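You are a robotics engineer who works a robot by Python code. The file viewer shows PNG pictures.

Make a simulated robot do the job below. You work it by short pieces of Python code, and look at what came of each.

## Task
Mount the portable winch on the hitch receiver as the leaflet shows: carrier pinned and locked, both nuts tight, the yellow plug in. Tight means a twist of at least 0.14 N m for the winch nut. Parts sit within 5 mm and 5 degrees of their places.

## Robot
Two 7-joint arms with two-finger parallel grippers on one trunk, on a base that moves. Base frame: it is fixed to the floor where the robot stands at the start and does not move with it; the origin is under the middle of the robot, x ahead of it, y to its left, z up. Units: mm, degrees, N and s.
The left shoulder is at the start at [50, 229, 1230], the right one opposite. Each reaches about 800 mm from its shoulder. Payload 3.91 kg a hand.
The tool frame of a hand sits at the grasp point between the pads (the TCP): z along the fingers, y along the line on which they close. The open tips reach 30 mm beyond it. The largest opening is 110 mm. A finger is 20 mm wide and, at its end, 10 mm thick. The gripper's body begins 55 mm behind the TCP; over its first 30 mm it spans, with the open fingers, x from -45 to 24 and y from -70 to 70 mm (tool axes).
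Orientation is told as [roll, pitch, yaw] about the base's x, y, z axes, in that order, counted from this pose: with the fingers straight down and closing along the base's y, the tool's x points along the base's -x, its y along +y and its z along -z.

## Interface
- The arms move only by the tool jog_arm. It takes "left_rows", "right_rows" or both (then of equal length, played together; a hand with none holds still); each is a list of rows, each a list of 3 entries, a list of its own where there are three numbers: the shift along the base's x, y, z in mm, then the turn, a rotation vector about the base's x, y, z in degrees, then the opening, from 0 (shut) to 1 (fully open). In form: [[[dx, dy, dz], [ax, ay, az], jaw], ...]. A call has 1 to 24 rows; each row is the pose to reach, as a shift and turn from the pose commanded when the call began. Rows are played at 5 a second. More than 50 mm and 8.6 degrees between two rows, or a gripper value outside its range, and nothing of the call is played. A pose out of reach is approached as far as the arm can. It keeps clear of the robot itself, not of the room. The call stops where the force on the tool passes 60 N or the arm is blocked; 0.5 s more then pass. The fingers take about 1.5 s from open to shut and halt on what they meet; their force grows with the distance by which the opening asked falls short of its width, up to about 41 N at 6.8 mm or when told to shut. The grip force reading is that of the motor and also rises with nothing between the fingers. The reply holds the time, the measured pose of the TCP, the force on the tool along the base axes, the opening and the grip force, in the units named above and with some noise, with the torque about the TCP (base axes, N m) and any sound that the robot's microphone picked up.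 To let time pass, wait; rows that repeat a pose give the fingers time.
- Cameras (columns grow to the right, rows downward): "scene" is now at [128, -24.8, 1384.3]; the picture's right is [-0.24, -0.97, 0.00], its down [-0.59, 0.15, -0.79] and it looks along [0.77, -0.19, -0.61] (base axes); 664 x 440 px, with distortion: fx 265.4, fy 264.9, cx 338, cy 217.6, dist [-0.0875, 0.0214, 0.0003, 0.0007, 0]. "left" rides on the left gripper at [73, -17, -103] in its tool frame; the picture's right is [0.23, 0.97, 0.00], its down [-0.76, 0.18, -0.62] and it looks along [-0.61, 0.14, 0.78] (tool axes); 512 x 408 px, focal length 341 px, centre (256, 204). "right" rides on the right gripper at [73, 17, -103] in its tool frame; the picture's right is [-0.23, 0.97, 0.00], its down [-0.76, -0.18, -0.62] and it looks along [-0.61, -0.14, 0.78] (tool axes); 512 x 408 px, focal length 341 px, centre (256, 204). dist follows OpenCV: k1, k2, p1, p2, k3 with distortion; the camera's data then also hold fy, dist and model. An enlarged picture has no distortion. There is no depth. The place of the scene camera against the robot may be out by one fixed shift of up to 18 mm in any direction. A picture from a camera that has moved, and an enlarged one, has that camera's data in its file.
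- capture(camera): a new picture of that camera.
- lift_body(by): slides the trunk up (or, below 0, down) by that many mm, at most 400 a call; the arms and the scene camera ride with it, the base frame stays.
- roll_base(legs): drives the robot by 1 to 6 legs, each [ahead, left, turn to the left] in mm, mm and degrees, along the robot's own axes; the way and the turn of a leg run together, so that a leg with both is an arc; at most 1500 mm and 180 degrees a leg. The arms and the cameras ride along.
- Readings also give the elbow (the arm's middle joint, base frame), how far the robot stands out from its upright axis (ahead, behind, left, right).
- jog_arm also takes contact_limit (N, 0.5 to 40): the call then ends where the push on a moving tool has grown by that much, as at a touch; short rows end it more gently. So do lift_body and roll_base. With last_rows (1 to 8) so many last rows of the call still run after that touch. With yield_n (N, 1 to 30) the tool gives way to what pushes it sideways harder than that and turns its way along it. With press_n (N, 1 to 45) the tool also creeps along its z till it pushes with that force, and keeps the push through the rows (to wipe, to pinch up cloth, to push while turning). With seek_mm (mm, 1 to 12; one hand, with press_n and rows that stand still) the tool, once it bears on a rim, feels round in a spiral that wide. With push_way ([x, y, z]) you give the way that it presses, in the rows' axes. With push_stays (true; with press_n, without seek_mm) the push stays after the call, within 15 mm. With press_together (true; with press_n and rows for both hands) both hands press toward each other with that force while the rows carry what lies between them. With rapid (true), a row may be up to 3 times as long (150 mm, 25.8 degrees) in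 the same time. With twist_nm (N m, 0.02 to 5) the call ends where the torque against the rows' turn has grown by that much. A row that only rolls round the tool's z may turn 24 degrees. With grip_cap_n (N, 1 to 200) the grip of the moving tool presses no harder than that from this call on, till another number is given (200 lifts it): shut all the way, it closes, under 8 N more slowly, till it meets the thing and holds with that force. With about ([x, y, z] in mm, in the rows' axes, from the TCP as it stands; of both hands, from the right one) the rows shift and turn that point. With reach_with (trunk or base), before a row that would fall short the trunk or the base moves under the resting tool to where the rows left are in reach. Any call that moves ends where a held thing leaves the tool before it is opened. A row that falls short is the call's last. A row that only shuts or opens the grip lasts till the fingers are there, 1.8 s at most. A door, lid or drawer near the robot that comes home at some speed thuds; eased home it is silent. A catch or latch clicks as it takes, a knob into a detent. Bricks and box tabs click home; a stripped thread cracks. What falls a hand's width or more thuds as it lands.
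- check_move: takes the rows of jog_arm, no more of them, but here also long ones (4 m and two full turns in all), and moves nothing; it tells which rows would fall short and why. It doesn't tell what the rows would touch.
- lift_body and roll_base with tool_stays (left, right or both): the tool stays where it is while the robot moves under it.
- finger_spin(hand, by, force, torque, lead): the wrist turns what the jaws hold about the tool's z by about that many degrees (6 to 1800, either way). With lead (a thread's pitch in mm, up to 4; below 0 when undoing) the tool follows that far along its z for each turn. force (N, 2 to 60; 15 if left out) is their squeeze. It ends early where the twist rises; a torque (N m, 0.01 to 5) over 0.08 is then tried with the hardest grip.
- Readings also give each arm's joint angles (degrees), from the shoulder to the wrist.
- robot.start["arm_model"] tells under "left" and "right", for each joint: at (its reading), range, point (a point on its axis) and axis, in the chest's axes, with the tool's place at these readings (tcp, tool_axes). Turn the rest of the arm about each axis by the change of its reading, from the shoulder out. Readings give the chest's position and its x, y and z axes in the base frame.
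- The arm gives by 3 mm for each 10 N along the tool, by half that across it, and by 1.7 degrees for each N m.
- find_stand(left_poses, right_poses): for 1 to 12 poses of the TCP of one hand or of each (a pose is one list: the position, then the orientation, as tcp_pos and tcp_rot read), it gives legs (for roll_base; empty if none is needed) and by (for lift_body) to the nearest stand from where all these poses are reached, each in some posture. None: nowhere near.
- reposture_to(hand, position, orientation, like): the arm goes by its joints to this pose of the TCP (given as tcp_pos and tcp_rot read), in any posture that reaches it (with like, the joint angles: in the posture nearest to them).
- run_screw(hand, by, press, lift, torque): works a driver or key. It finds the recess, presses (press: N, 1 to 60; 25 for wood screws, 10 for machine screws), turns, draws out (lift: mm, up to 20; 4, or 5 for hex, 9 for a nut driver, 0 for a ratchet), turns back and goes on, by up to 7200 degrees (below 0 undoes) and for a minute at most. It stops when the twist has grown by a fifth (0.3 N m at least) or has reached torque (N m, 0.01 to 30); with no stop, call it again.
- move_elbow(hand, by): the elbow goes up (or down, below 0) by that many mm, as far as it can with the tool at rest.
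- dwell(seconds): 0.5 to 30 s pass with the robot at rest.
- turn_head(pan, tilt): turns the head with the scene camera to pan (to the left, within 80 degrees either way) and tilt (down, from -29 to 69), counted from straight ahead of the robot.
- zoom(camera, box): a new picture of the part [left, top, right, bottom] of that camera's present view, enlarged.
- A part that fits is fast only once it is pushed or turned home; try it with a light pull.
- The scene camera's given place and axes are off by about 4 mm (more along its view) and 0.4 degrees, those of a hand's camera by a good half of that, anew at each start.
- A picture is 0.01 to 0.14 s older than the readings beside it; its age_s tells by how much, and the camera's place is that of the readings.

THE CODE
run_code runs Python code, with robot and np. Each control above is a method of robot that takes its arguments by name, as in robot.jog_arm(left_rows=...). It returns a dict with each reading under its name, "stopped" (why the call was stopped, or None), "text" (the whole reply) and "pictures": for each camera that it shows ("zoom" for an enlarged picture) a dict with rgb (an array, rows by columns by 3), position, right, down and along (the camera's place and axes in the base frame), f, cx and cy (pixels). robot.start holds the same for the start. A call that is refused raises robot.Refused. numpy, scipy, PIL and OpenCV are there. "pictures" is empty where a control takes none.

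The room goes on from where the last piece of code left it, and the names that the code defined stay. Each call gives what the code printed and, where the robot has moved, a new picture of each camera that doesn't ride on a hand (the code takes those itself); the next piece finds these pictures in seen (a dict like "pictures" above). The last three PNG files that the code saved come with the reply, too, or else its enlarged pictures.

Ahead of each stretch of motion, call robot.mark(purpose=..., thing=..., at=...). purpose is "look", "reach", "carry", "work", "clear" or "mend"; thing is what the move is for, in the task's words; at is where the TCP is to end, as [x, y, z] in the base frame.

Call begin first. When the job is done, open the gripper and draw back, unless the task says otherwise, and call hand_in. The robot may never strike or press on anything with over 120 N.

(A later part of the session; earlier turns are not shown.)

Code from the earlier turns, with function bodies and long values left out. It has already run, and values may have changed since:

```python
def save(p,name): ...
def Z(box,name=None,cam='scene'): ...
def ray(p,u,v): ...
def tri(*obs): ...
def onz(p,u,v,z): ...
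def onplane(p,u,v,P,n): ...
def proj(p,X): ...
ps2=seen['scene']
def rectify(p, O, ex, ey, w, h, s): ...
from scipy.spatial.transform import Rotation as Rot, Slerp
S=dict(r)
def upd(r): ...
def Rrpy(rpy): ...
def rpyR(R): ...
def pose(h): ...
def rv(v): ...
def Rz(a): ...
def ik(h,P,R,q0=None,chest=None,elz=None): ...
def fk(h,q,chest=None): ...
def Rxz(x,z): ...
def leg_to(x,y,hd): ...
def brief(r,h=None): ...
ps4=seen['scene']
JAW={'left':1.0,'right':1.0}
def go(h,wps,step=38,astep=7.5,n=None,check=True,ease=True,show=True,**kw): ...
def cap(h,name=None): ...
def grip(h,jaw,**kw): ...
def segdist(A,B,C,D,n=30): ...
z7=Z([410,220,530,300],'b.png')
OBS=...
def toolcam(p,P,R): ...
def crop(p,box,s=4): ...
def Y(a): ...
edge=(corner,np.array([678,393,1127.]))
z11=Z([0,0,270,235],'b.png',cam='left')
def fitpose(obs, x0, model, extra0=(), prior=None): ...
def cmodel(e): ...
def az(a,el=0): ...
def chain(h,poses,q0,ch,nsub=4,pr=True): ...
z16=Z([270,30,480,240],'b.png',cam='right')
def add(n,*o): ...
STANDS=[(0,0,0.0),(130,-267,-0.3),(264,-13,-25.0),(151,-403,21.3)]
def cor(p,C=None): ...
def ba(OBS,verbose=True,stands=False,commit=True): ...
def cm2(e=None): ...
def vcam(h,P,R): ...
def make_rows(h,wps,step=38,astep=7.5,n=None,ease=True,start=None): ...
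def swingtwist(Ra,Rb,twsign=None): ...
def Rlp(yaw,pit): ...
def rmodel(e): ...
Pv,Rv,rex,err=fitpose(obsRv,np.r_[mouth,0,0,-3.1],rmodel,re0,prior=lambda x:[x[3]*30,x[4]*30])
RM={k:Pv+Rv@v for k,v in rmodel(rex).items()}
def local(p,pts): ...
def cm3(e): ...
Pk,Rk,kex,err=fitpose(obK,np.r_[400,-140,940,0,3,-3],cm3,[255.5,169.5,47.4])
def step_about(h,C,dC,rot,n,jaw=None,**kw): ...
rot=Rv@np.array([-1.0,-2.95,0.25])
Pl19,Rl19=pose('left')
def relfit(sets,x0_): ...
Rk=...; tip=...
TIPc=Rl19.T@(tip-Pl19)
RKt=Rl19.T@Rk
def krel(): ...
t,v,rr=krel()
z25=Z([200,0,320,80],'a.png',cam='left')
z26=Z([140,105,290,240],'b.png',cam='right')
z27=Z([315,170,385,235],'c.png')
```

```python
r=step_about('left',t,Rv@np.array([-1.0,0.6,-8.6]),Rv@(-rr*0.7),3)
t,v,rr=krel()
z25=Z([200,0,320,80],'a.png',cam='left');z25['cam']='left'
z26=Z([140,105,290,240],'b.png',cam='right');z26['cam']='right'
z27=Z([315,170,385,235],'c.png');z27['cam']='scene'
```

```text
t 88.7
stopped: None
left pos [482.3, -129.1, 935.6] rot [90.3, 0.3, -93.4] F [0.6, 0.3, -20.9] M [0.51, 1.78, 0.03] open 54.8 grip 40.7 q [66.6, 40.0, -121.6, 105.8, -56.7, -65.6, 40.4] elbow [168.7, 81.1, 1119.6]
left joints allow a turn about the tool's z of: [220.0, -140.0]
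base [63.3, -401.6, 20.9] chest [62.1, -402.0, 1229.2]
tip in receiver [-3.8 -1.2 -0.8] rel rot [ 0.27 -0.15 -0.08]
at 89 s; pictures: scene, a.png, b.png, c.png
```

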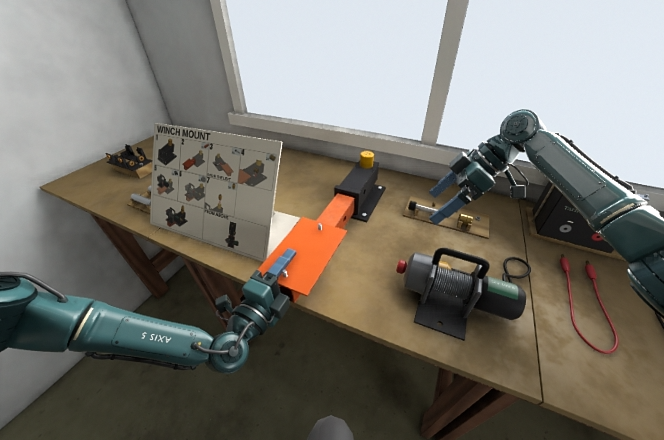

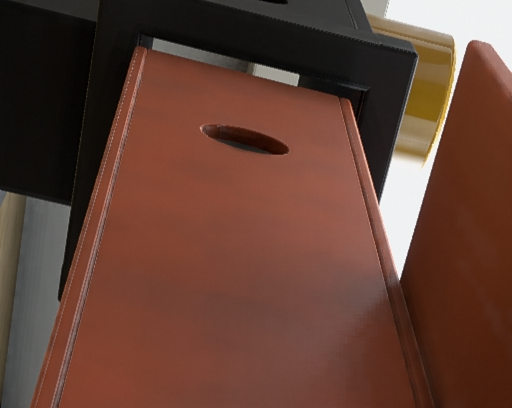

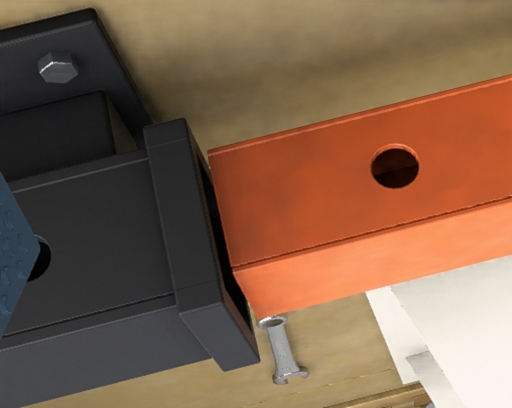

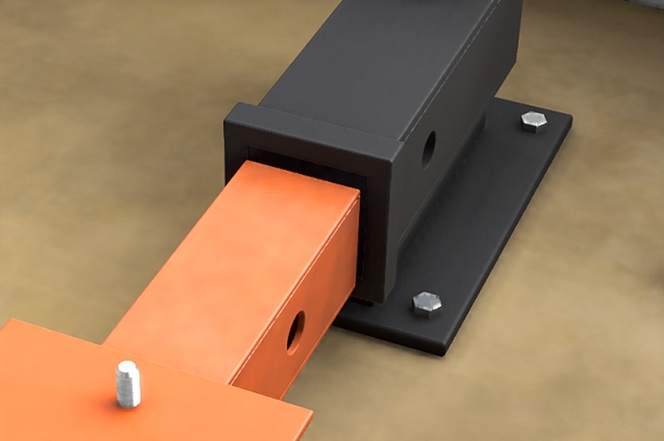

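```python
Pl20,Rl20=pose('left')
Pk,Rk,tip,rr=relfit([(z25,[('colFL',417,54),('opTL',370,88),('opBL',141,34),('colbotR',58,298)],[('tipBL',136,47),('tipTL',349,99),('holeL',245,139)]),
 (z26,[('colbotR',185,117),('colFR',221,301),('colFL',259,361),('colBR',179,313),('colBL',224,371)],[('tipBR',207,150),('tipTR',233,268),('tipTL',257,319),('holeR',395.5,165.5)]),
 (z27,[('colFR',392,162),('colFL',224,121),('colBR',403,142),('colBL',238,102),('colbotR',385,304),('opTL',248,146),('opTR',367,177)],[('tipTL',246,159),('tipTR',360,191),('holeR',296,333),('pFtL',13,319),('pFtR',313,411),('studF',126,366)])],np.r_[430,-140,930,0,0,-3])
```

```text
[-0.16 -0.5  -0.05] [1.3 0.6 0.5 1.1]
[-0.02  0.08 -0.02] [0.6 0.5 0.4 0.7 0.5]
[ 0.04 -0.    0.05] [0.1 0.4 0.7 0.4 0.6 0.4 0.2]
[1.1 0.6 0.3 0.3 1.6 0.3 0.3 0.6 0.7 0.7 0.7 0.5 0.9]
tip in receiver [-4.7 -0.7 -2.4] rel rot [ 0.5   0.01 -0.17]
at 89 s; pictures: none, as the robot has not moved
```

```python
TIPc=Rl20.T@(tip-Pl20);RKt=Rl20.T@Rk
robot.mark(purpose='work',thing='carrier',at=list(Pl20+Rv@[137,0.6,2.2]))
ro=list(Rv@np.array([-0.35,0,0]))
rows=[[list(Rv@np.array([x,0.6,2.2])),ro,0] for x in (0,2,5,9,14,19,24,29)]
r=upd(robot.jog_arm(left_rows=rows,contact_limit=8));brief(r,'left');t,v,rr=krel()
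z27=Z([315,170,385,235],'c.png');z27['cam']='scene'
```

```text
t 90.6
stopped: None
left pos [509.8, -128.7, 935.8] rot [90.3, -0.4, -93.4] F [0.1, -0.3, -22.1] M [0.57, 1.84, -0.01] open 54.8 grip 41.3 q [68.1, 36.6, -121.0, 101.0, -54.5, -63.5, 42.7] elbow [183.4, 74.5, 1124.8]
left joints allow a turn about the tool's z of: [230.0, -140.0]
base [63.3, -401.6, 20.9] chest [63.5, -402.4, 1231.5]
tip in receiver [22.7  1.3 -2. ] rel rot [-0.2   0.01 -0.17]
at 91 s; pictures: scene, c.png
```

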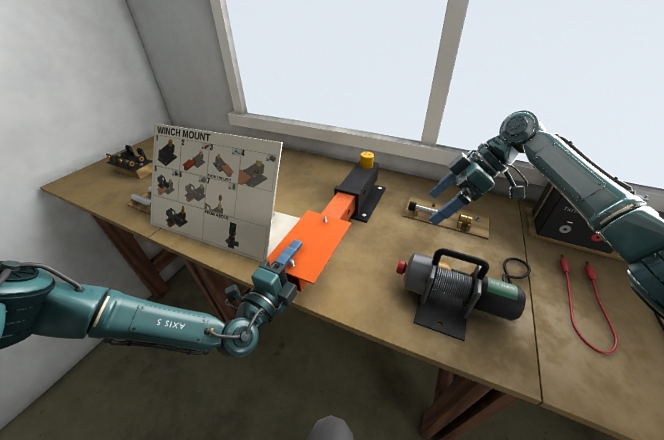

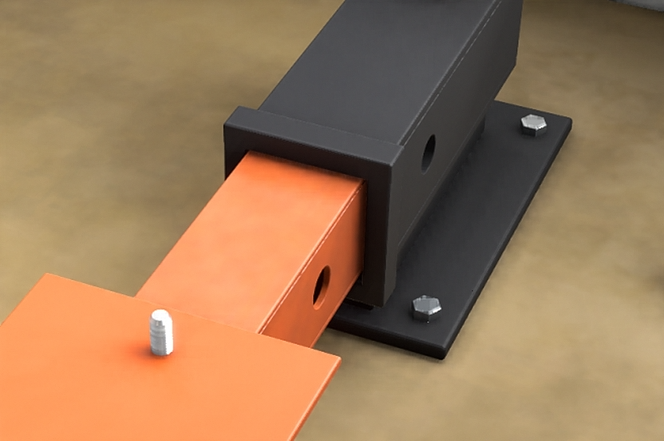

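```python
rows=[[list(Rv@np.array([x,-0.3*min(1,x/30),0.3*min(1,x/30)])),[0,0,0],0] for x in (15,35,55,75,90,100,105,108,110,112,114,116)]
r=upd(robot.jog_arm(left_rows=rows,contact_limit=14));brief(r,'left');t,v,rr=krel()
z27=Z([315,160,395,240],'c.png');z27['cam']='scene'
z26=Z([90,105,290,240],'b.png',cam='right');z26['cam']='right'
z25=Z([180,0,340,110],'a.png',cam='left');z25['cam']='left'
```

```text
t 96.4
stopped: stopped in row 12 (left hand): the force on the tool changed by as much as was asked; the commanded pose now lies on the row's line, as far along as the tool got
left pos [615.4, -136.6, 934.0] rot [90.9, -0.1, -93.4] F [-4.2, 2.3, -8.0] M [0.62, 1.96, 0.13] open 54.8 grip 41.3 q [69.0, 22.7, -116.6, 77.5, -51.3, -52.8, 49.9] elbow [237.1, 25.2, 1117.1]
left joints allow a turn about the tool's z of: [240.0, -330.0]
stopped in row 12 (left hand): the force on the tool changed by as much as was asked; the commanded pose now lies on the row's line, as far along as the tool got
base [63.4, -401.6, 20.9] chest [61.7, -401.1, 1229.5]
tip in receiver [128.6  -0.3  -1.1] rel rot [ 0.1  -0.59 -0.17]
at 96 s; pictures: scene, c.png, b.png, a.png
```

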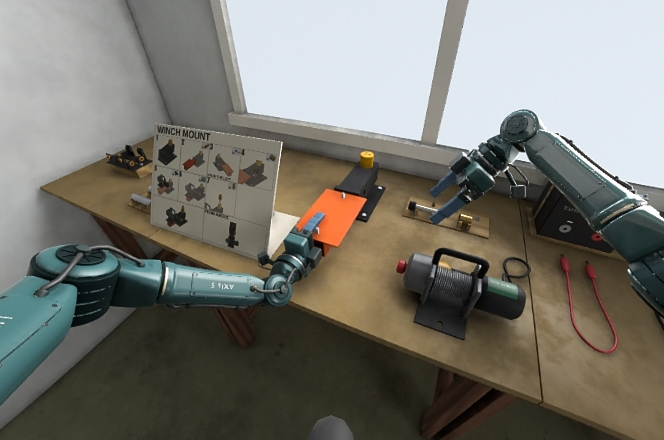

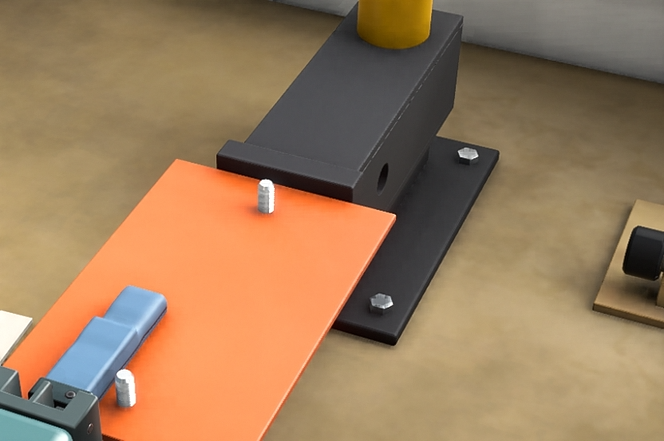

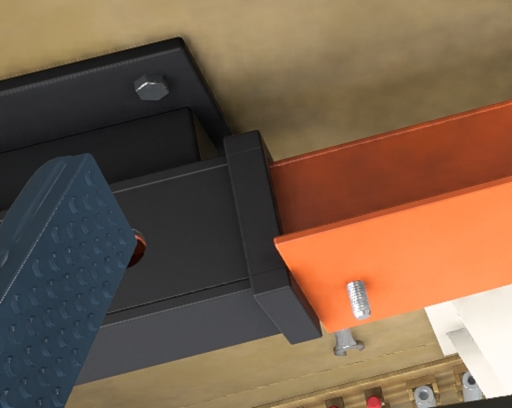

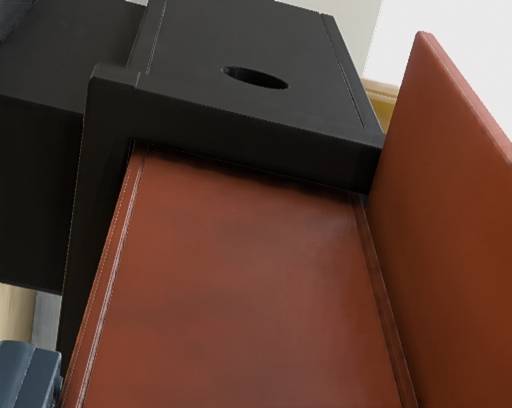

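```python
za1=Z([115,175,165,225],'a.png',cam='right');za1['cam']='right'
za2=Z([170,170,240,240],'b.png',cam='right');za2['cam']='right'
za3=Z([345,178,375,202],'c.png');za3['cam']='scene'
q,a,e=local(z26,[(RM[n],u,v) for n,u,v in [('colbotR',258,130),('colBR',252,294),('colFR',290,285),('colBL',292,342)]]);print(a,e)
for uv in [(274,238),(328,333)]: print(Rv.T@(onz(q,*uv,Pv[2]+25.4+(0 if uv[0]==274 else 5))-Pv))
q,a,e=local(z27,[(RM[n],u,v) for n,u,v in [('colFL',217,153),('colFR',353,187),('colBR',362,172),('colBL',228,139)]]);print(a,e)
for uv in [(177,159),(396,214)]: print(Rv.T@(onz(q,*uv,Pv[2]+30)-Pv))
```

```text
[-0.23  0.3  -0.01] [0.6 1.1 0.3 0.4]
[ -0.89162474 -59.84212821  25.45153203]
[-2.00119486 56.39836402 30.4281595 ]
[0.   0.01 0.  ] [0.1 0.4 0.2 0.2]
[-4.1687911  57.47136966 30.02792776]
[ -3.6154001  -61.20547386  30.05178598]
at 96 s; pictures: a.png, b.png, c.png
```

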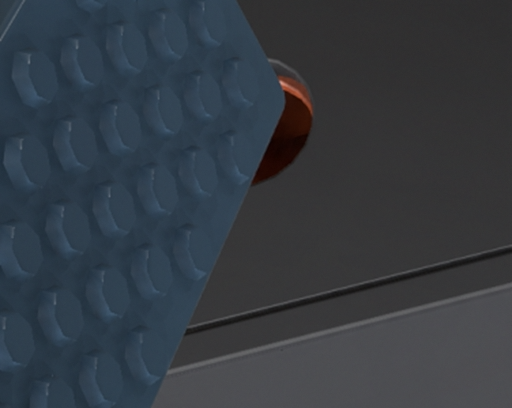

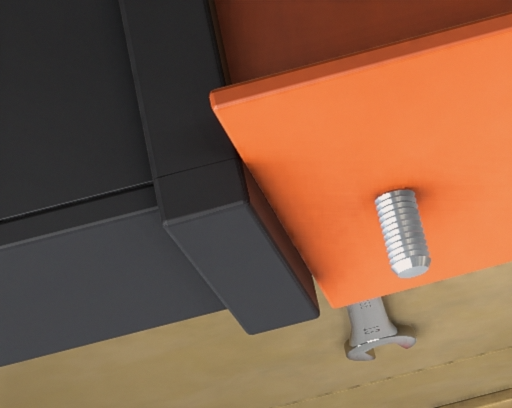

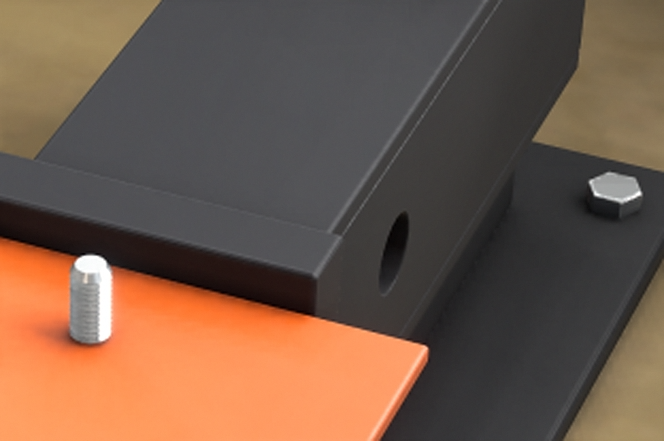

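```python
rows=[[list(Rv@np.array([x,0.2,1.2])),[0,0,0],0] for x in (1.5,3,4.5,6,7.5,9)]
r=upd(robot.jog_arm(left_rows=rows,contact_limit=20));brief(r,'left');t,v,rr=krel()
za1=Z([115,175,165,225],'a.png',cam='right');za1['cam']='right'
za2=Z([170,170,240,240],'b.png',cam='right');za2['cam']='right'
```

```text
t 97.8
stopped: None
left pos [615.4, -136.6, 934.0] rot [90.9, -0.1, -93.4] F [-21.9, 4.0, -5.4] M [0.56, 1.95, 0.12] open 54.8 grip 41.1 q [68.9, 22.5, -116.4, 77.0, -51.3, -52.5, 50.0] elbow [243.1, 21.6, 1117.9]
left joints allow a turn about the tool's z of: [240.0, -340.0]
base [63.1, -401.6, 20.9] chest [59.4, -402.5, 1229.5]
tip in receiver [128.6  -0.3  -1.1] rel rot [ 0.1  -0.59 -0.17]
at 98 s; pictures: scene, a.png, b.png
```

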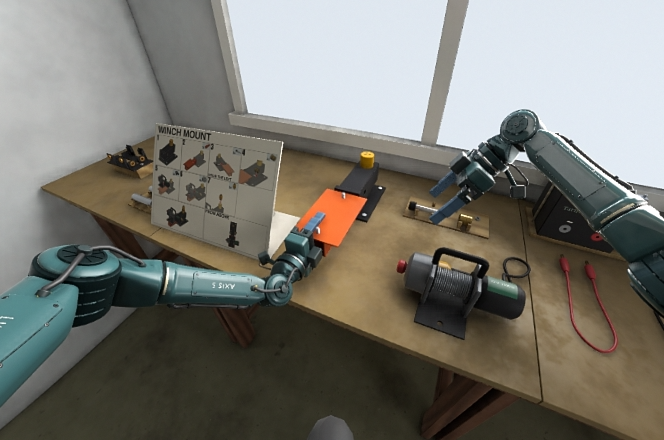

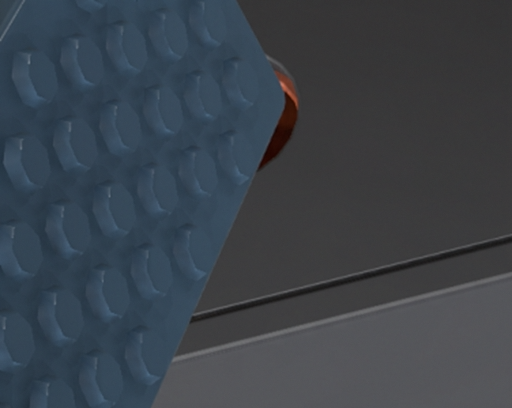

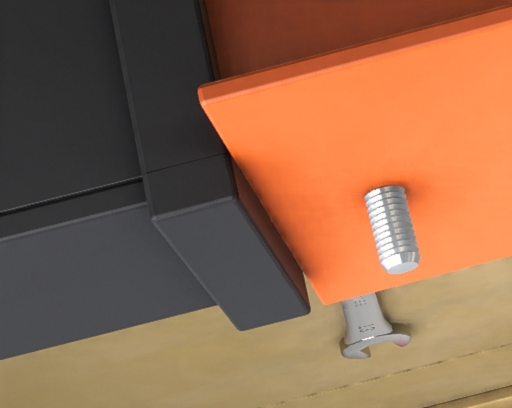

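```python
Pl,Rl=pose('left');Phome=Pl.copy()
robot.mark(purpose='clear',thing='carrier',at=list(Pl-Rv[:,0]*95))
b=list(-Rv[:,0]*6.5)
r=upd(robot.jog_arm(left_rows=[[b,[0,0,0],0],[b,[0,0,0],0.68]]));JAW['left']=0.68;brief(r,'left')
za2=Z([170,170,240,240],'b.png',cam='right');za2['cam']='right'
za4=Z([280,170,380,260],'a.png');za4['cam']='scene'
```

```text
t 99.9
stopped: None
left pos [616.6, -136.7, 927.7] rot [90.9, -0.1, -93.4] F [-0.2, 0.2, 0.5] M [0.01, 0.0, 0.01] open 74.7 grip 0.1 q [68.0, 22.2, -116.0, 76.0, -52.3, -52.4, 50.7] elbow [242.5, 20.4, 1113.0]
left joints allow a turn about the tool's z of: [240.0, -140.0]
base [63.3, -401.6, 20.9] chest [62.4, -402.2, 1228.5]
at 100 s; pictures: scene, b.png, a.png
```

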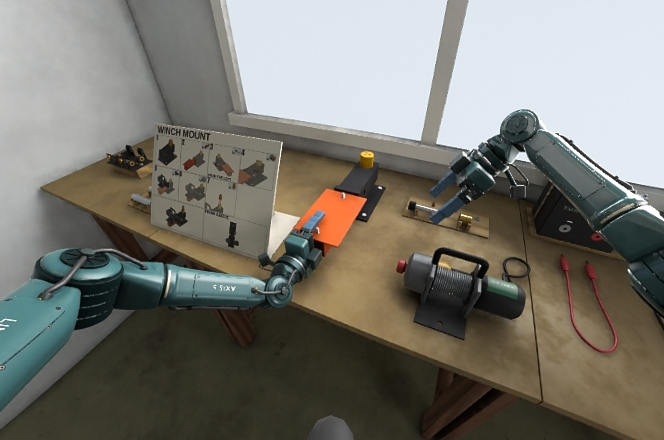

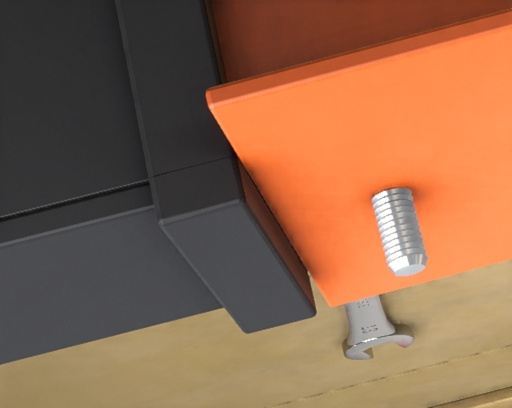

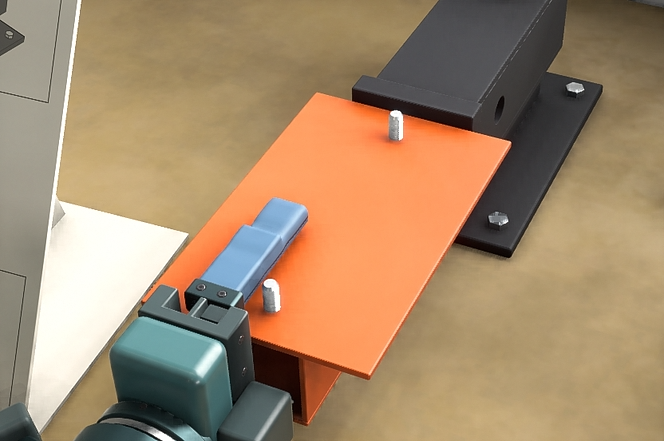

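```python
axr=-3.3;U=az(axr);V=az(axr+90);EZ=np.array([0,0,1.])
HOLE=Pv+U*66
def RLpin(lean): return rv(-lean*U)@Y(axr-90)     # wrist toward +y
def RRlock(lean): return rv(lean*U)@Y(axr+90)     # wrist toward -y
print(RLpin(10)[:,2],RRlock(25)[:,2])
for ch in ([280,-290,1230,-8],[280,-290,1190,-8],[275,-300,1190,0]):
    print(ch)
    Lp=[([860,-337,1040],RLpin(8)),([861,-337,900],RLpin(8)),([850,-200,1080],RLpin(8)),(HOLE+V*160+EZ*18,RLpin(8)),(HOLE+V*45+EZ*18,RLpin(8))]
    qs=chain('left',Lp,[110,5,-125,60,120,-80,-60],ch)
    for q in qs[2:]:
        pts=fk('left',q,ch)[2];print('     clear',round(segdist(pts[3],pts[5],*edge)),round(segdist(pts[1],pts[3],*edge)))
    chain('right',[([860,-510,1040],RRlock(25)),([860,-510,900],RRlock(25)),(HOLE-V*62+EZ*16,RRlock(25)),([907,-455,893],Y(axr+90)),([900,-538,893],Y(axr+90))],S['right_joint angles'],ch)
print(robot.find_stand(left_poses=[[861,-337,900,*rpyR(RLpin(8))],[*(HOLE+V*160+EZ*18),*rpyR(RLpin(8))]],right_poses=[[860,-510,900,*rpyR(RRlock(25))],[*(HOLE-V*62+EZ*16),*rpyR(RRlock(25))]])['text'])
```

```text
[-0.00999589 -0.17336024 -0.98480775] [ 0.02432761  0.42191748 -0.90630779]
[280, -290, 1230, -8]
   l [ 860. -337. 1040.] [ 105.    6. -122.   57.  126.  -69.  -45.] err 0 el [ 663.  -96. 1299.] marg 25.0
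   l [ 861. -337.  900.] [  89.    2. -126.   48.  122.  -58.  -48.] err 0 el [ 668. -119. 1214.] marg 21.0
   l [ 850. -200. 1080.] [ 115.   28. -126.   77.  124.  -69.  -49.] err 0 el [ 636.   24. 1340.] marg 21.0
   l [830.  -5. 949.] [ 107.   52. -135.   81.  115.  -58.  -68.] err 0 el [ 590.  135. 1275.] marg 12.0
   l [ 824. -120.  949.] [ 106.   39. -134.   86.  115.  -54.  -52.] err 0 el [ 629.   77. 1287.] marg 13.0
     clear 189 212
     clear 85 173
     clear 94 166
   r [ 860. -510. 1040.] [ 75.  22. -60.  54.  88. -91. -67.] err 0 el [ 568. -663. 1165.] marg 24.0
   r [ 860. -510.  900.] [ 65.  17. -63.  42.  85. -78. -78.] err 0 el [ 561. -638. 1111.] marg 37.0
   r [ 818. -227.  947.] [ 67.  -7. -70.  50.  75. -74. -44.] err 0 el [ 587. -505. 1119.] marg 16.0
   r [ 907. -455.  893.] [ 75. -10. -77.   8.  72. -74. -76.] err 13.3 el [ 597. -490. 1156.] marg 6.0
   r [ 900. -538.  893.] [ 75.  -3. -81.   8.  78. -75. -84.] err 10.8 el [ 599. -531. 1156.] marg 6.0
[280, -290, 1190, -8]
   l [ 860. -337. 1040.] [ 108.    6. -120.   57.  127.  -73.  -45.] err 0 el [ 658.  -95. 1279.] marg 27.0
   l [ 861. -337.  900.] [  94.    4. -125.   52.  122.  -61.  -46.] err 0 el [ 669. -110. 1201.] marg 22.0
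   l [ 850. -200. 1080.] [ 118.   28. -123.   75.  125.  -74.  -49.] err 0 el [ 630.   25. 1312.] marg 24.0
   l [830.  -5. 949.] [ 112.   54. -133.   83.  115.  -64.  -67.] err 0 el [ 580.  142. 1249.] marg 14.0
   l [ 824. -120.  949.] [ 110.   41. -131.   88.  115.  -59.  -52.] err 0 el [ 620.   86. 1263.] marg 16.0
     clear 173 188
     clear 74 158
     clear 84 146
   r [ 860. -510. 1040.] [ 79.  22. -59.  54.  89. -95. -65.] err 0 el [ 572. -663. 1145.] marg 20.0
   r [ 860. -510.  900.] [ 68.  20. -62.  48.  85. -82. -74.] err 0 el [ 561. -650. 1085.] marg 33.0
   r [ 818. -227.  947.] [ 71.  -7. -69.  53.  77. -77. -41.] err 0 el [ 594. -511. 1097.] marg 16.0
   r [ 907. -455.  893.] [ 79. -11. -77.   8.  74. -79. -77.] err 7.7 el [ 602. -489. 1136.] marg 6.0
   r [ 900. -538.  893.] [ 79.  -3. -79.   8.  77. -81. -84.] err 5.2 el [ 603. -531. 1136.] marg 6.0
[275, -300, 1190, 0]
   l [ 860. -337. 1040.] [ 104.   -7. -118.   39.  128.  -79.  -54.] err 0 el [ 624. -128. 1253.] marg 16.0
   l [ 861. -337.  900.] [  88.  -10. -122.   32.  124.  -68.  -57.] err 0 el [ 626. -144. 1171.] marg 13.0
   l [ 850. -200. 1080.] [ 113.   16. -119.   63.  127.  -78.  -56.] err 0 el [ 6.070e+02 -1.000e+00  1.299e+03] marg 28.0
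   l [830.  -5. 949.] [ 104.   41. -126.   72.  118.  -66.  -73.] err 0 el [ 566.  118. 1239.] marg 21.0
   l [ 824. -120.  949.] [ 105.   29. -126.   77.  118.  -62.  -58.] err 0 el [ 597.   67. 1250.] marg 21.0
     clear 165 186
     clear 63 158
     clear 74 148
   r [ 860. -510. 1040.] [ 75.  35. -56.  66.  90. -94. -59.] err 0 el [ 584. -691. 1133.] marg 21.0
   r [ 860. -510.  900.] [ 63.  33. -60.  61.  86. -81. -67.] err 0 el [ 569. -683. 1076.] marg 34.0
   r [ 818. -227.  947.] [ 69.   4. -67.  63.  75. -78. -35.] err 0 el [ 617. -532. 1085.] marg 27.0
   r [ 907. -455.  893.] [ 75.   8. -74.  33.  71. -85. -63.] err 0 el [ 626. -555. 1116.] marg 30.0
   r [ 900. -538.  893.] [ 74.  20. -74.  41.  72. -85. -67.] err 0 el [ 612. -619. 1113.] marg 30.0
legs: [[300.0, 75.0, 0.0], [0.0, 0.0, -30.0]]
by: -100.0
at 100 s; pictures: scene
```

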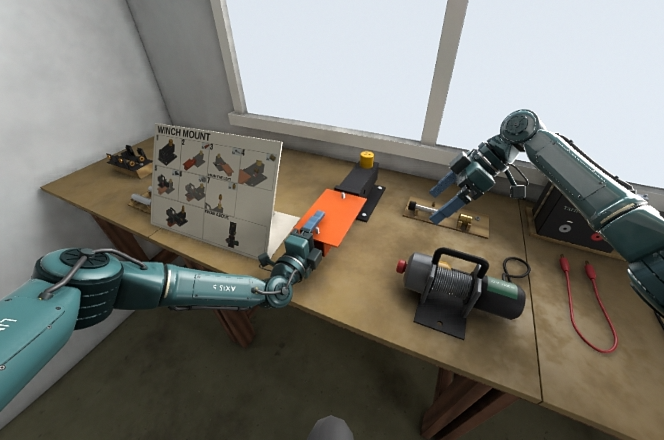

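```python
NEW=(300,-300,-4.)
def to_cur(P,R,new):
    x,y,hd=S['robot x, y, heading'];Q=Rz(hd-new[2]);return np.array([x,y,0])+Q@(np.array(P,float)-[new[0],new[1],0]),Q@R
def to_new(P,R,new):
    x,y,hd=S['robot x, y, heading'];Q=Rz(new[2]-hd);return np.array([new[0],new[1],0])+Q@(np.array(P,float)-[x,y,0]),Q@R
Pt,Rt=to_cur([850,-325,1065],RLpin(8),NEW);print(Pt.round(),rpyR(Rt).round(),'right will be',to_new(*pose('right'),NEW)[0].round())
Pl,Rl=pose('left');fR,ang,tw=swingtwist(Rl,Rt);print(ang,tw)
wp=[(Pl-U*20+[0,0,5],Rl,0.68),(Pl-U*92+[0,0,7],Rl,0.68),([520,-140,1000],fR(0.25),0.66),([535,-165,1050],fR(0.6),0.6),(Pt,Rt,0.5)]
rows=make_rows('left',wp,step=36,astep=7.5);print(len(rows),robot.check_move(left_rows=rows)['text'])
q=None
for row in rows:
    P=Pl+row[0];R=rv(row[1])@Rl;o=ik('left',P,R,q0=q);q=o[0]
    cs=np.array([P+R@[x,y*(row[2]*55+12),30] for x in(-10,10) for y in(-1,1)])
    print(P.round(),cs[cs[:,2].argmin()].round(),o[0],o[1],(P+R@[73,-17,-103]).round())
```

```text
[ 573. -193. 1065.] [  0.  -8. -68.] right will be [ 872. -568. 1050.]
87.52107256005408 -32.05144874592834
18 every row is in reach
[ 609. -136.  930.] [ 640. -128.  881.] [  68.   24. -116.   79.  -52.  -53.   49.] 0.0 [510. -57. 911.]
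[ 584. -135.  933.] [ 615. -127.  884.] [  68.   27. -117.   85.  -52.  -56.   47.] 0.0 [485. -56. 914.]
[ 550. -133.  934.] [ 581. -125.  885.] [  68.   32. -118.   93.  -53.  -60.   45.] 0.0 [452. -54. 915.]
[ 523. -132.  941.] [ 553. -124.  891.] [  69.   36. -119.  100.  -52.  -61.   42.] 0.0 [424. -53. 924.]
[ 521. -134.  962.] [ 545. -129.  909.] [  75.   38. -119.  107.  -40.  -56.   37.] 0.0 [422. -55. 954.]
[ 520. -137.  982.] [ 538. -133.  926.] [  81.   40. -120.  112.  -27.  -52.   33.] 0.0 [421. -56. 983.]
[ 520. -140.  999.] [ 531. -138.  942.] [  89.   40. -121.  115.  -13.  -48.   29.] 0.0 [ 422.  -59. 1009.]
[ 521. -144. 1013.] [ 526. -144.  956.] [  96.   39. -123.  117.    1.  -45.   26.] 0.0 [ 424.  -63. 1032.]
[ 524. -149. 1026.] [ 522. -151.  969.] [ 104.   36. -126.  116.   16.  -41.   22.] 0.0 [ 429.  -68. 1054.]
[ 527. -155. 1037.] [ 519. -158.  982.] [ 111.   32. -129.  114.   33.  -36.   18.] 0.0 [ 436.  -74. 1074.]
[ 532. -161. 1046.] [ 518. -165.  992.] [ 117.   27. -132.  110.   51.  -31.   11.] 0.0 [ 444.  -80. 1092.]
[ 536. -167. 1051.] [ 517. -172. 1000.] [ 119.   24. -131.  106.   74.  -30.   -5.] 0.0 [ 454.  -87. 1106.]
[ 542. -172. 1056.] [ 517. -178. 1008.] [ 117.   23. -126.  100.   91.  -37.  -19.] 0.0 [ 465.  -93. 1119.]
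[ 549. -177. 1060.] [ 520. -185. 1016.] [ 114.   21. -122.   93.  102.  -45.  -28.] 0.0 [ 478.  -99. 1130.]
[ 556. -183. 1062.] [ 523. -191. 1022.] [ 112.   17. -119.   85.  110.  -54.  -34.] 0.0 [ 492. -105. 1141.]
[ 564. -188. 1064.] [ 528. -196. 1029.] [ 109.   13. -117.   75.  116.  -62.  -38.] 0.0 [ 508. -112. 1150.]
[ 571. -191. 1065.] [ 532. -201. 1033.] [ 108.    9. -116.   67.  120.  -69.  -40.] 0.0 [ 521. -117. 1155.]
[ 573. -193. 1065.] [ 534. -202. 1034.] [ 107.    8. -116.   65.  121.  -71.  -41.] 0.0 [ 525. -118. 1157.]
at 100 s; pictures: scene
```

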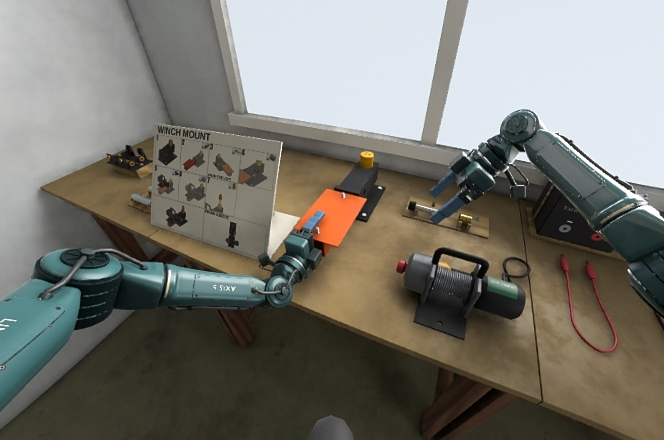

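```python
print('battery',tri((cor(ps2),403,152),(cor(ps4),540,177)),tri((cor(ps2),408,209),(cor(ps4),553,240)))
robot.mark(purpose='reach',thing='pin',at=[861,-337,900])
r=upd(robot.jog_arm(left_rows=rows));JAW['left']=rows[-1][2];brief(r,'left')
```

```text
battery (array([1039.8, -729.1,  995.8]), [5.2, 5.2]) (array([ 846.2, -667.4,  903.7]), [0.6, 0.6])
t 104.3
stopped: None
left pos [574.0, -191.9, 1066.7] rot [-0.1, -8.2, -68.2] F [-0.3, -0.6, 0.0] M [0.01, 0.01, 0.01] open 55.2 grip 0.1 q [106.0, 8.0, -113.6, 63.8, 119.4, -72.7, -40.7] elbow [296.6, -40.2, 1306.2]
left joints allow a turn about the tool's z of: [130.0, -230.0]
base [63.3, -401.6, 20.9] chest [61.8, -402.6, 1227.8]
at 104 s; pictures: scene
```

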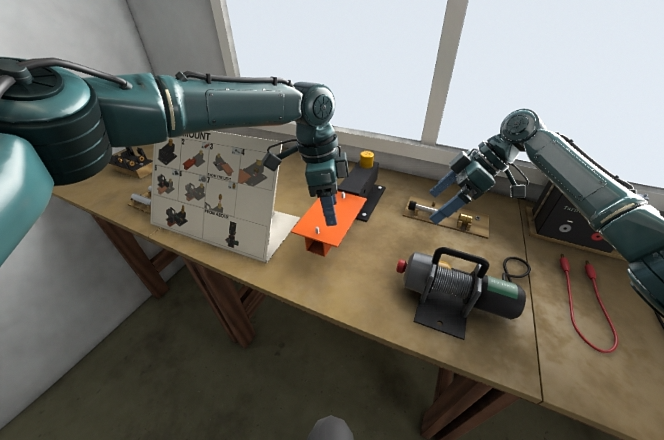

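```python
L=leg_to(*NEW);print(L)
r=upd(robot.roll_base(legs=[L]));brief(r)
STANDS.append((S['chest position'][0],S['chest position'][1],S['robot x, y, heading'][2]))
def tag(p,c): p['cam']=c;p['st']=len(STANDS)-1;return p
def cap(h,name=None):
    p=tag(robot.capture(camera=h)['pictures'][h],h)
    if name: save(p,name)
    return p
def Z(box,name=None,cam='scene'):
    p=tag(robot.zoom(camera=cam,box=[int(round(b)) for b in box])['pictures']['zoom'],cam)
    if name: save(p,name)
    return p
for p in (z25,z26,z27,za1,za2,za3,za4): p['st']=4
pl21=cap('left','a.png');pr21=cap('right','b.png')
```

```text
[np.float64(251.0), np.float64(66.2), -24.9]
t 106.0
stopped: None
left pos [853.2, -321.9, 1065.6] rot [-0.3, -8.0, -93.0] F [0.0, -0.2, -0.3] M [-0.01, 0.04, -0.03] open 55.2 grip 0.1 q [105.9, 7.9, -113.6, 63.5, 119.5, -72.9, -40.8] elbow [661.2, -69.6, 1306.3]
right pos [874.4, -565.6, 1047.8] rot [8.6, -33.2, 64.8] F [0.8, 0.0, 0.4] M [0.02, 0.05, -0.01] open 110.2 grip 0.0 q [68.7, 37.7, -52.1, 63.7, 94.6, -88.3, -50.5] elbow [565.6, -721.9, 1145.0]
base [296.7, -298.9, -3.4] chest [300.8, -299.7, 1227.7]
at 106 s; pictures: scene, a.png, b.png
```

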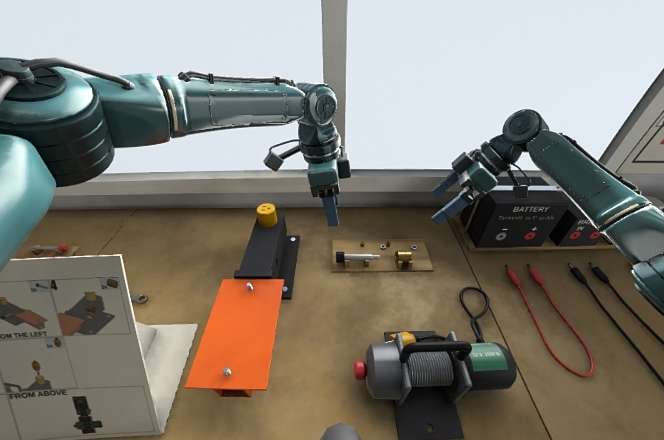

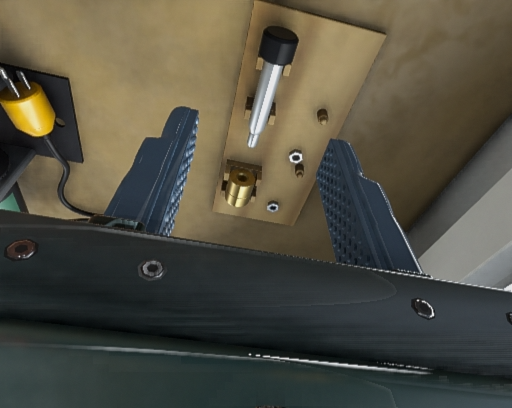

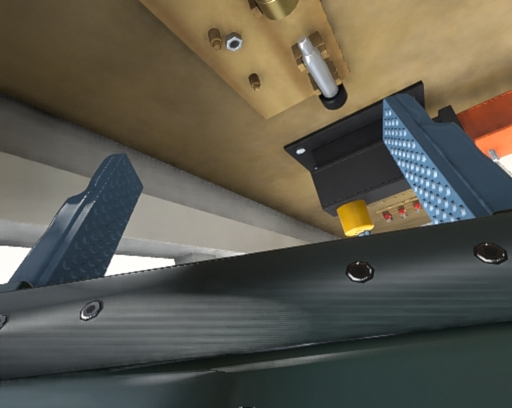

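```python
ps9=tag(seen['scene'],'scene')
z30=Z([325,228,440,285],'a.png');z31=Z([190,0,400,230],'b.png',cam='left');z32=Z([190,0,370,130],'c.png',cam='right')
```

```text
at 106 s; pictures: a.png, b.png, c.png
```

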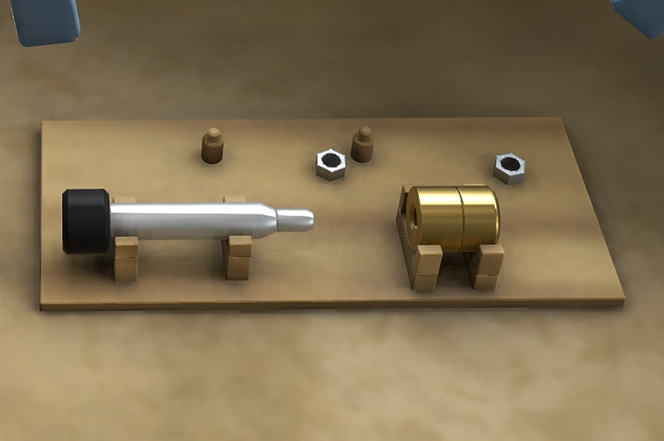

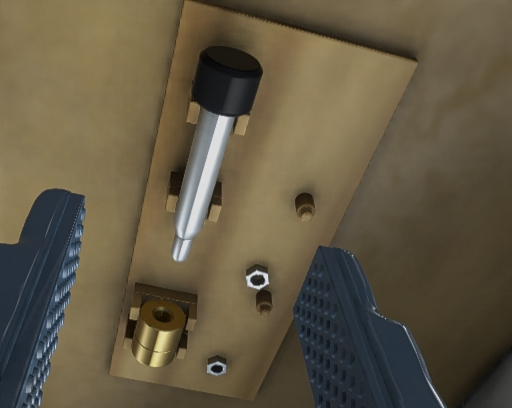

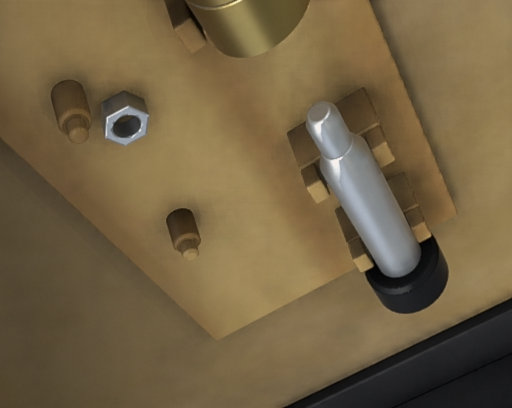

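```python
z33=Z([205,195,325,310],'a.png');z34=Z([170,265,320,410],'b.png');z35=Z([345,280,525,440],'c.png')
```

```text
at 106 s; pictures: a.png, b.png, c.png
```

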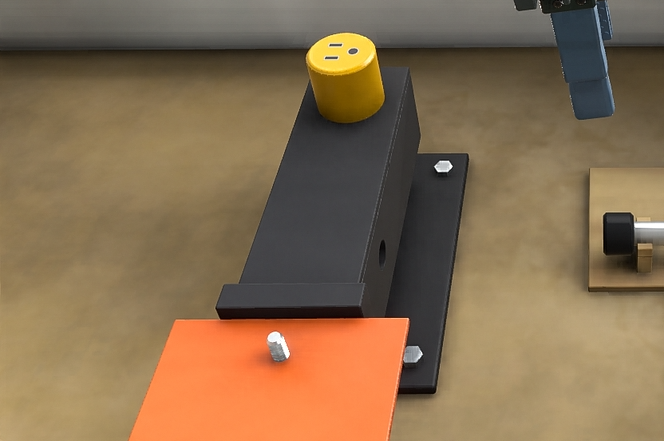

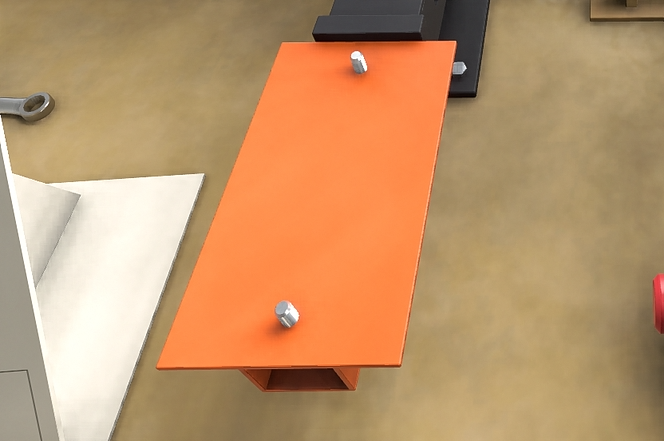

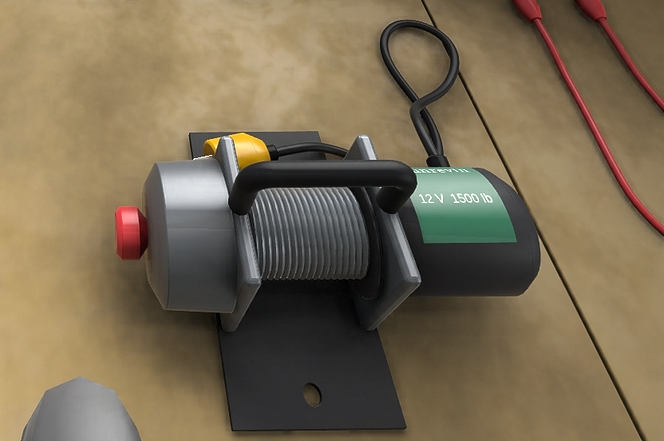

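```python
add('trayFL',(z30,40,304),(z31,184,0),(z32,457,215),(z33,589,286));add('trayBL',(z30,42,121),(z31,417,62),(z32,218,339),(z33,590,168));add('trayFR',(z30,624,298),(z31,110,374));add('trayBR',(z30,558,117),(z31,255,400))
add('nut1',(z30,330.5,160),(z31,257.5,279.5),(z32,126,125));add('nut2',(z30,510,163),(z31,217,368))
add('peg1',(z30,212.5,131),(z31,306,216),(z32,190,254));add('peg2',(z30,364,130),(z31,264,309),(z32,77,134))
add('pintip',(z30,314,218),(z31,179,259),(z32,319,112),(z7,335,155),(z16,199,243),(z11,243,316))
add('pinhead',(z31,230,59),(z30,63,222),(z7,125,162))
add('lockhole',(z31,162,316),(z30,414,217),(z7,415,152),(z16,162,297),(z11,187,333))
add('colFL',(z33,217,309),(z34,313,33));add('colFR',(z33,361,307),(z34,421,32));add('colBL',(z33,223,284),(z34,318,16));add('colBR',(z33,364,283),(z34,424,15))
add('baseFR',(z33,436,387),(z34,477,92));add('baseBR',(z33,469,154));add('boltBR',(z33,443,166));add('holeR',(z33,382,253));add('rearR',(z33,410,68))
add('sockG',(z33,352.5,51));add('sockS1',(z33,331,58));add('sockS2',(z33,335.5,45.5))
add('whole1',(z35,312.5,394));add('wFL',(z35,233,429));add('wFR',(z35,406,427));add('wBL',(z35,190,133),(pl21,69,78));add('wBR',(z35,317,131),(pl21,82,161))
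add('m_studF',(z33,275,336),(z34,356,55),(za4,396,113),(za2,407,268));add('m_studR',(z34,283,307),(za4,270,283))
add('m_pFR',(z33,409,319),(z34,456,41),(za4,511,142),(za2,210,104));add('m_pFL',(z33,175,320),(z34,282,42),(za4,317,93),(za2,330,304));add('m_pRR',(z34,401,365),(za4,371,376));add('m_pRL',(z34,157,366),(za4,142,299))
PT=ba(OBS,['colFL','colFR','holeR','sockG','sockS1','sockS2','trayFL','trayBR','nut1','nut2','peg1','pintip','pinhead','lockhole','whole1','wFL','wFR','wBL','wBR','m_studF','m_studR','m_pFR','m_pFL','m_pRR','m_pRL','baseFR'],stands=4)
```

```text
cost 101.6 {'scene': [-1.76, -2.15, 9.68, -0.34, 0.3, 0.44], 'left': [-2.49, -1.82, 3.1, -0.23, -0.35, 0.26], 'right': [1.76, -2.13, -0.8, 0.02, -0.03, -0.38], 'shift': [-4.36, -0.05, 5.68], 'st0': [-0.47, 0.19, 0.21], 'st1': [-0.56, 0.72, 0.13], 'st2': [-0.92, -1.39, 0.14], 'st3': [-0.42, -1.07, -0.04], 'st4': [-0.96, -1.52, -0.01]}
colFL [ 756.4 -125.5  967.7] [0.6 1.  1.1 0.5 0.7 0.3 0.4 0.6 1.1 0.9 0.4]
colFR [ 752.7 -199.3  967.1] [1.1 0.9 0.6 0.4 0.4 0.  0.4 0.7 0.2]
holeR [ 818.8 -197.4  930.7] [0.6 0.2 2.  0.6 1.3 0.5]
sockG [ 918.3 -180.  1003.2] [0.2 0.3 0.1 0.1 0.5 0.3]
sockS1 [ 912.8 -167.6 1003.1] [0.2 0.4 0.1 0.2 0.4 0.2]
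sockS2 [ 925.6 -168.4 1002.9] [0.1 0.3 0.2 0.2 0.2 0.1]
trayFL [ 840.  -318.4  860.1] [0.6 0.9 0.7 0.8 1.1 0.1 1.1 0.3 0.3 0.9 0.7]
trayBR [ 937.  -576.5  858. ] [0.4 1.1 0.8 0.4 1.  1. ]
nut1 [ 908.6 -457.2  866.6] [0.3 0.4 0.7 0.7 0.3 0.6 0.5 0.1 0.4]
nut2 [ 900.5 -539.6  866.2] [0.2 0.4 0.5 0.5 0.6 0.2 0.2]
peg1 [ 921.  -403.1  876.7] [0.3 0.4 0.5]
pintip [ 857.7 -437.5  885.6] [0.4 0.6 0.3 1.6 1.2 1. ]
pinhead [ 863.1 -330.1  884.8] [0.1 0.2 0.3]
lockhole [ 855.  -481.1  885.9] [0.2 0.6 0.8 0.6 0.9]
whole1 [ 510.4 -456.5  863.4] [0.4 0.6 0.7 0.3 1.2 1.9 0.5 1.  0.2]
wFL [ 498.5 -404.2  861. ] [0.9 0.7 1.3 0.7 2.5 0.8 1.1 0.4 0.5]
wFR [ 492.  -507.3  862.2] [0.8 0.9 0.1 0.9 2.6 0.5 1.3 0.5 0.3]
wBL [ 678.4 -415.6  857.5] [1.2 0.8 1.5 0.9 1.6]
wBR [ 671.9 -519.7  857.6] [0.5 1.2 1.4 1.7]
m_studF [ 732.4 -160.8  973.5] [0.2 0.2 0.7 0.2]
m_studR [ 581.9 -152.8  974.4] [0.2 0.3]
m_pFR [ 751.3 -222.   956.6] [0.6 0.1 0.7 0.1]
m_pFL [ 758.2 -101.9  957.1] [0.3 0.5 0.6 0.2]
m_pRR [ 557.3 -212.1  958.2] [0.1 0.1]
m_pRL [565.  -92.4 959.3] [0. 0.]
baseFR [ 772.3 -223.   858.6] [1.2 1.1 2.  1.1 3.2 2.3 2.2 1.9 0.7 1.3]
at 106 s; pictures: none, as the robot has not moved
```

```python
Rp=rv(-8*az(-2.9))@Y(-92.9)
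Cpin=np.array([862.9,-334.5,886.0]);Gp=Cpin-17*Rp[:,2]
r=go('left',[(Gp+[0,3,60],Rp,0.47),(Gp+[0,0,12],Rp,0.45)],step=32)
pl22=cap('left','a.png');Pl22,Rl22=pose('left')
z36=Z([310,215,400,285],'b.png')
```

```text
7 rows
t 107.8
stopped: None
left pos [860.8, -336.3, 918.0] rot [0.2, -8.1, -93.2] F [0.4, 0.0, -0.7] M [0.0, -0.01, 0.01] open 50.4 grip 0.2 q [88.6, 1.8, -116.9, 52.3, 112.0, -62.0, -44.4] elbow [668.6, -99.3, 1212.5]
left joints allow a turn about the tool's z of: [130.0, -220.0]
base [296.8, -299.2, -3.5] chest [298.0, -300.7, 1229.5]
at 108 s; pictures: scene, a.png, b.png
```

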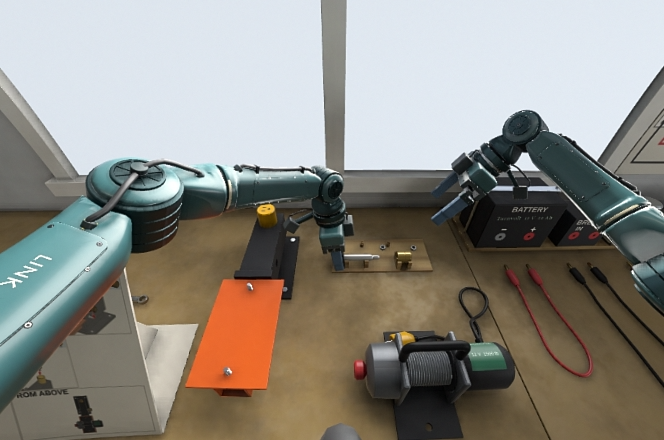

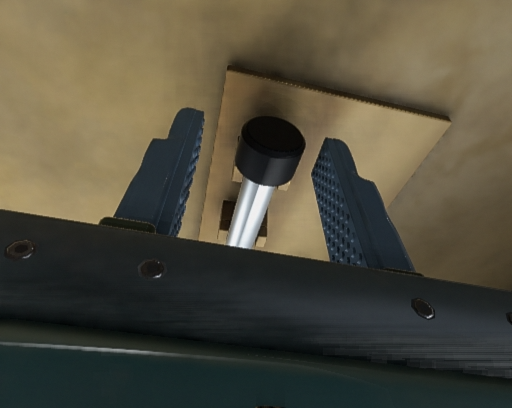

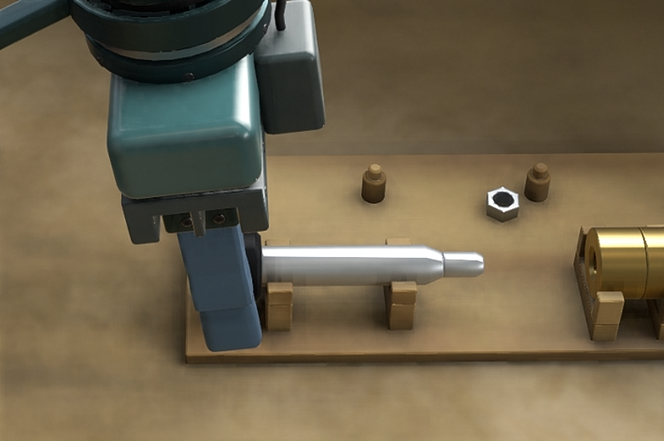

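```python
print(tri((cor(pl22),273.5,134),(cor(z30),63,222),(cor(z31),230,59)))
def nudge(h,P,R=None,n=2,jaw=None,show=True,**kw):
    P0,Rc=pose(h);jaw=JAW[h] if jaw is None else jaw
    v=np.zeros(3) if R is None else Rot.from_matrix(R@Rc.T).as_rotvec(degrees=True)
    rows=[[list((np.array(P)-P0)*(i+1)/n),list(v*(i+1)/n),jaw] for i in range(n)]
    r=upd(robot.jog_arm(**{h+'_rows':rows},**kw));JAW[h]=jaw
    if show: brief(r,h)
    return r
r=nudge('left',Gp+[0,0.3,0],Rp,n=3)
pl23=cap('left','a.png');Pl23,Rl23=pose('left')
z37=Z([310,215,400,285],'b.png')
```

```text
(array([ 863.6, -330.3,  885.5]), [1.3, 0.7, 0.7])
t 109.1
stopped: None
left pos [862.5, -328.5, 900.6] rot [0.2, -7.9, -92.7] F [0.0, 0.7, -0.2] M [0.02, -0.01, 0.01] open 50.4 grip 0.0 q [87.4, 1.5, -119.0, 50.9, 113.3, -60.2, -45.4] elbow [672.9, -101.1, 1205.8]
left joints allow a turn about the tool's z of: [120.0, -220.0]
base [296.8, -299.2, -3.5] chest [298.0, -300.7, 1229.9]
at 109 s; pictures: scene, a.png, b.png
```

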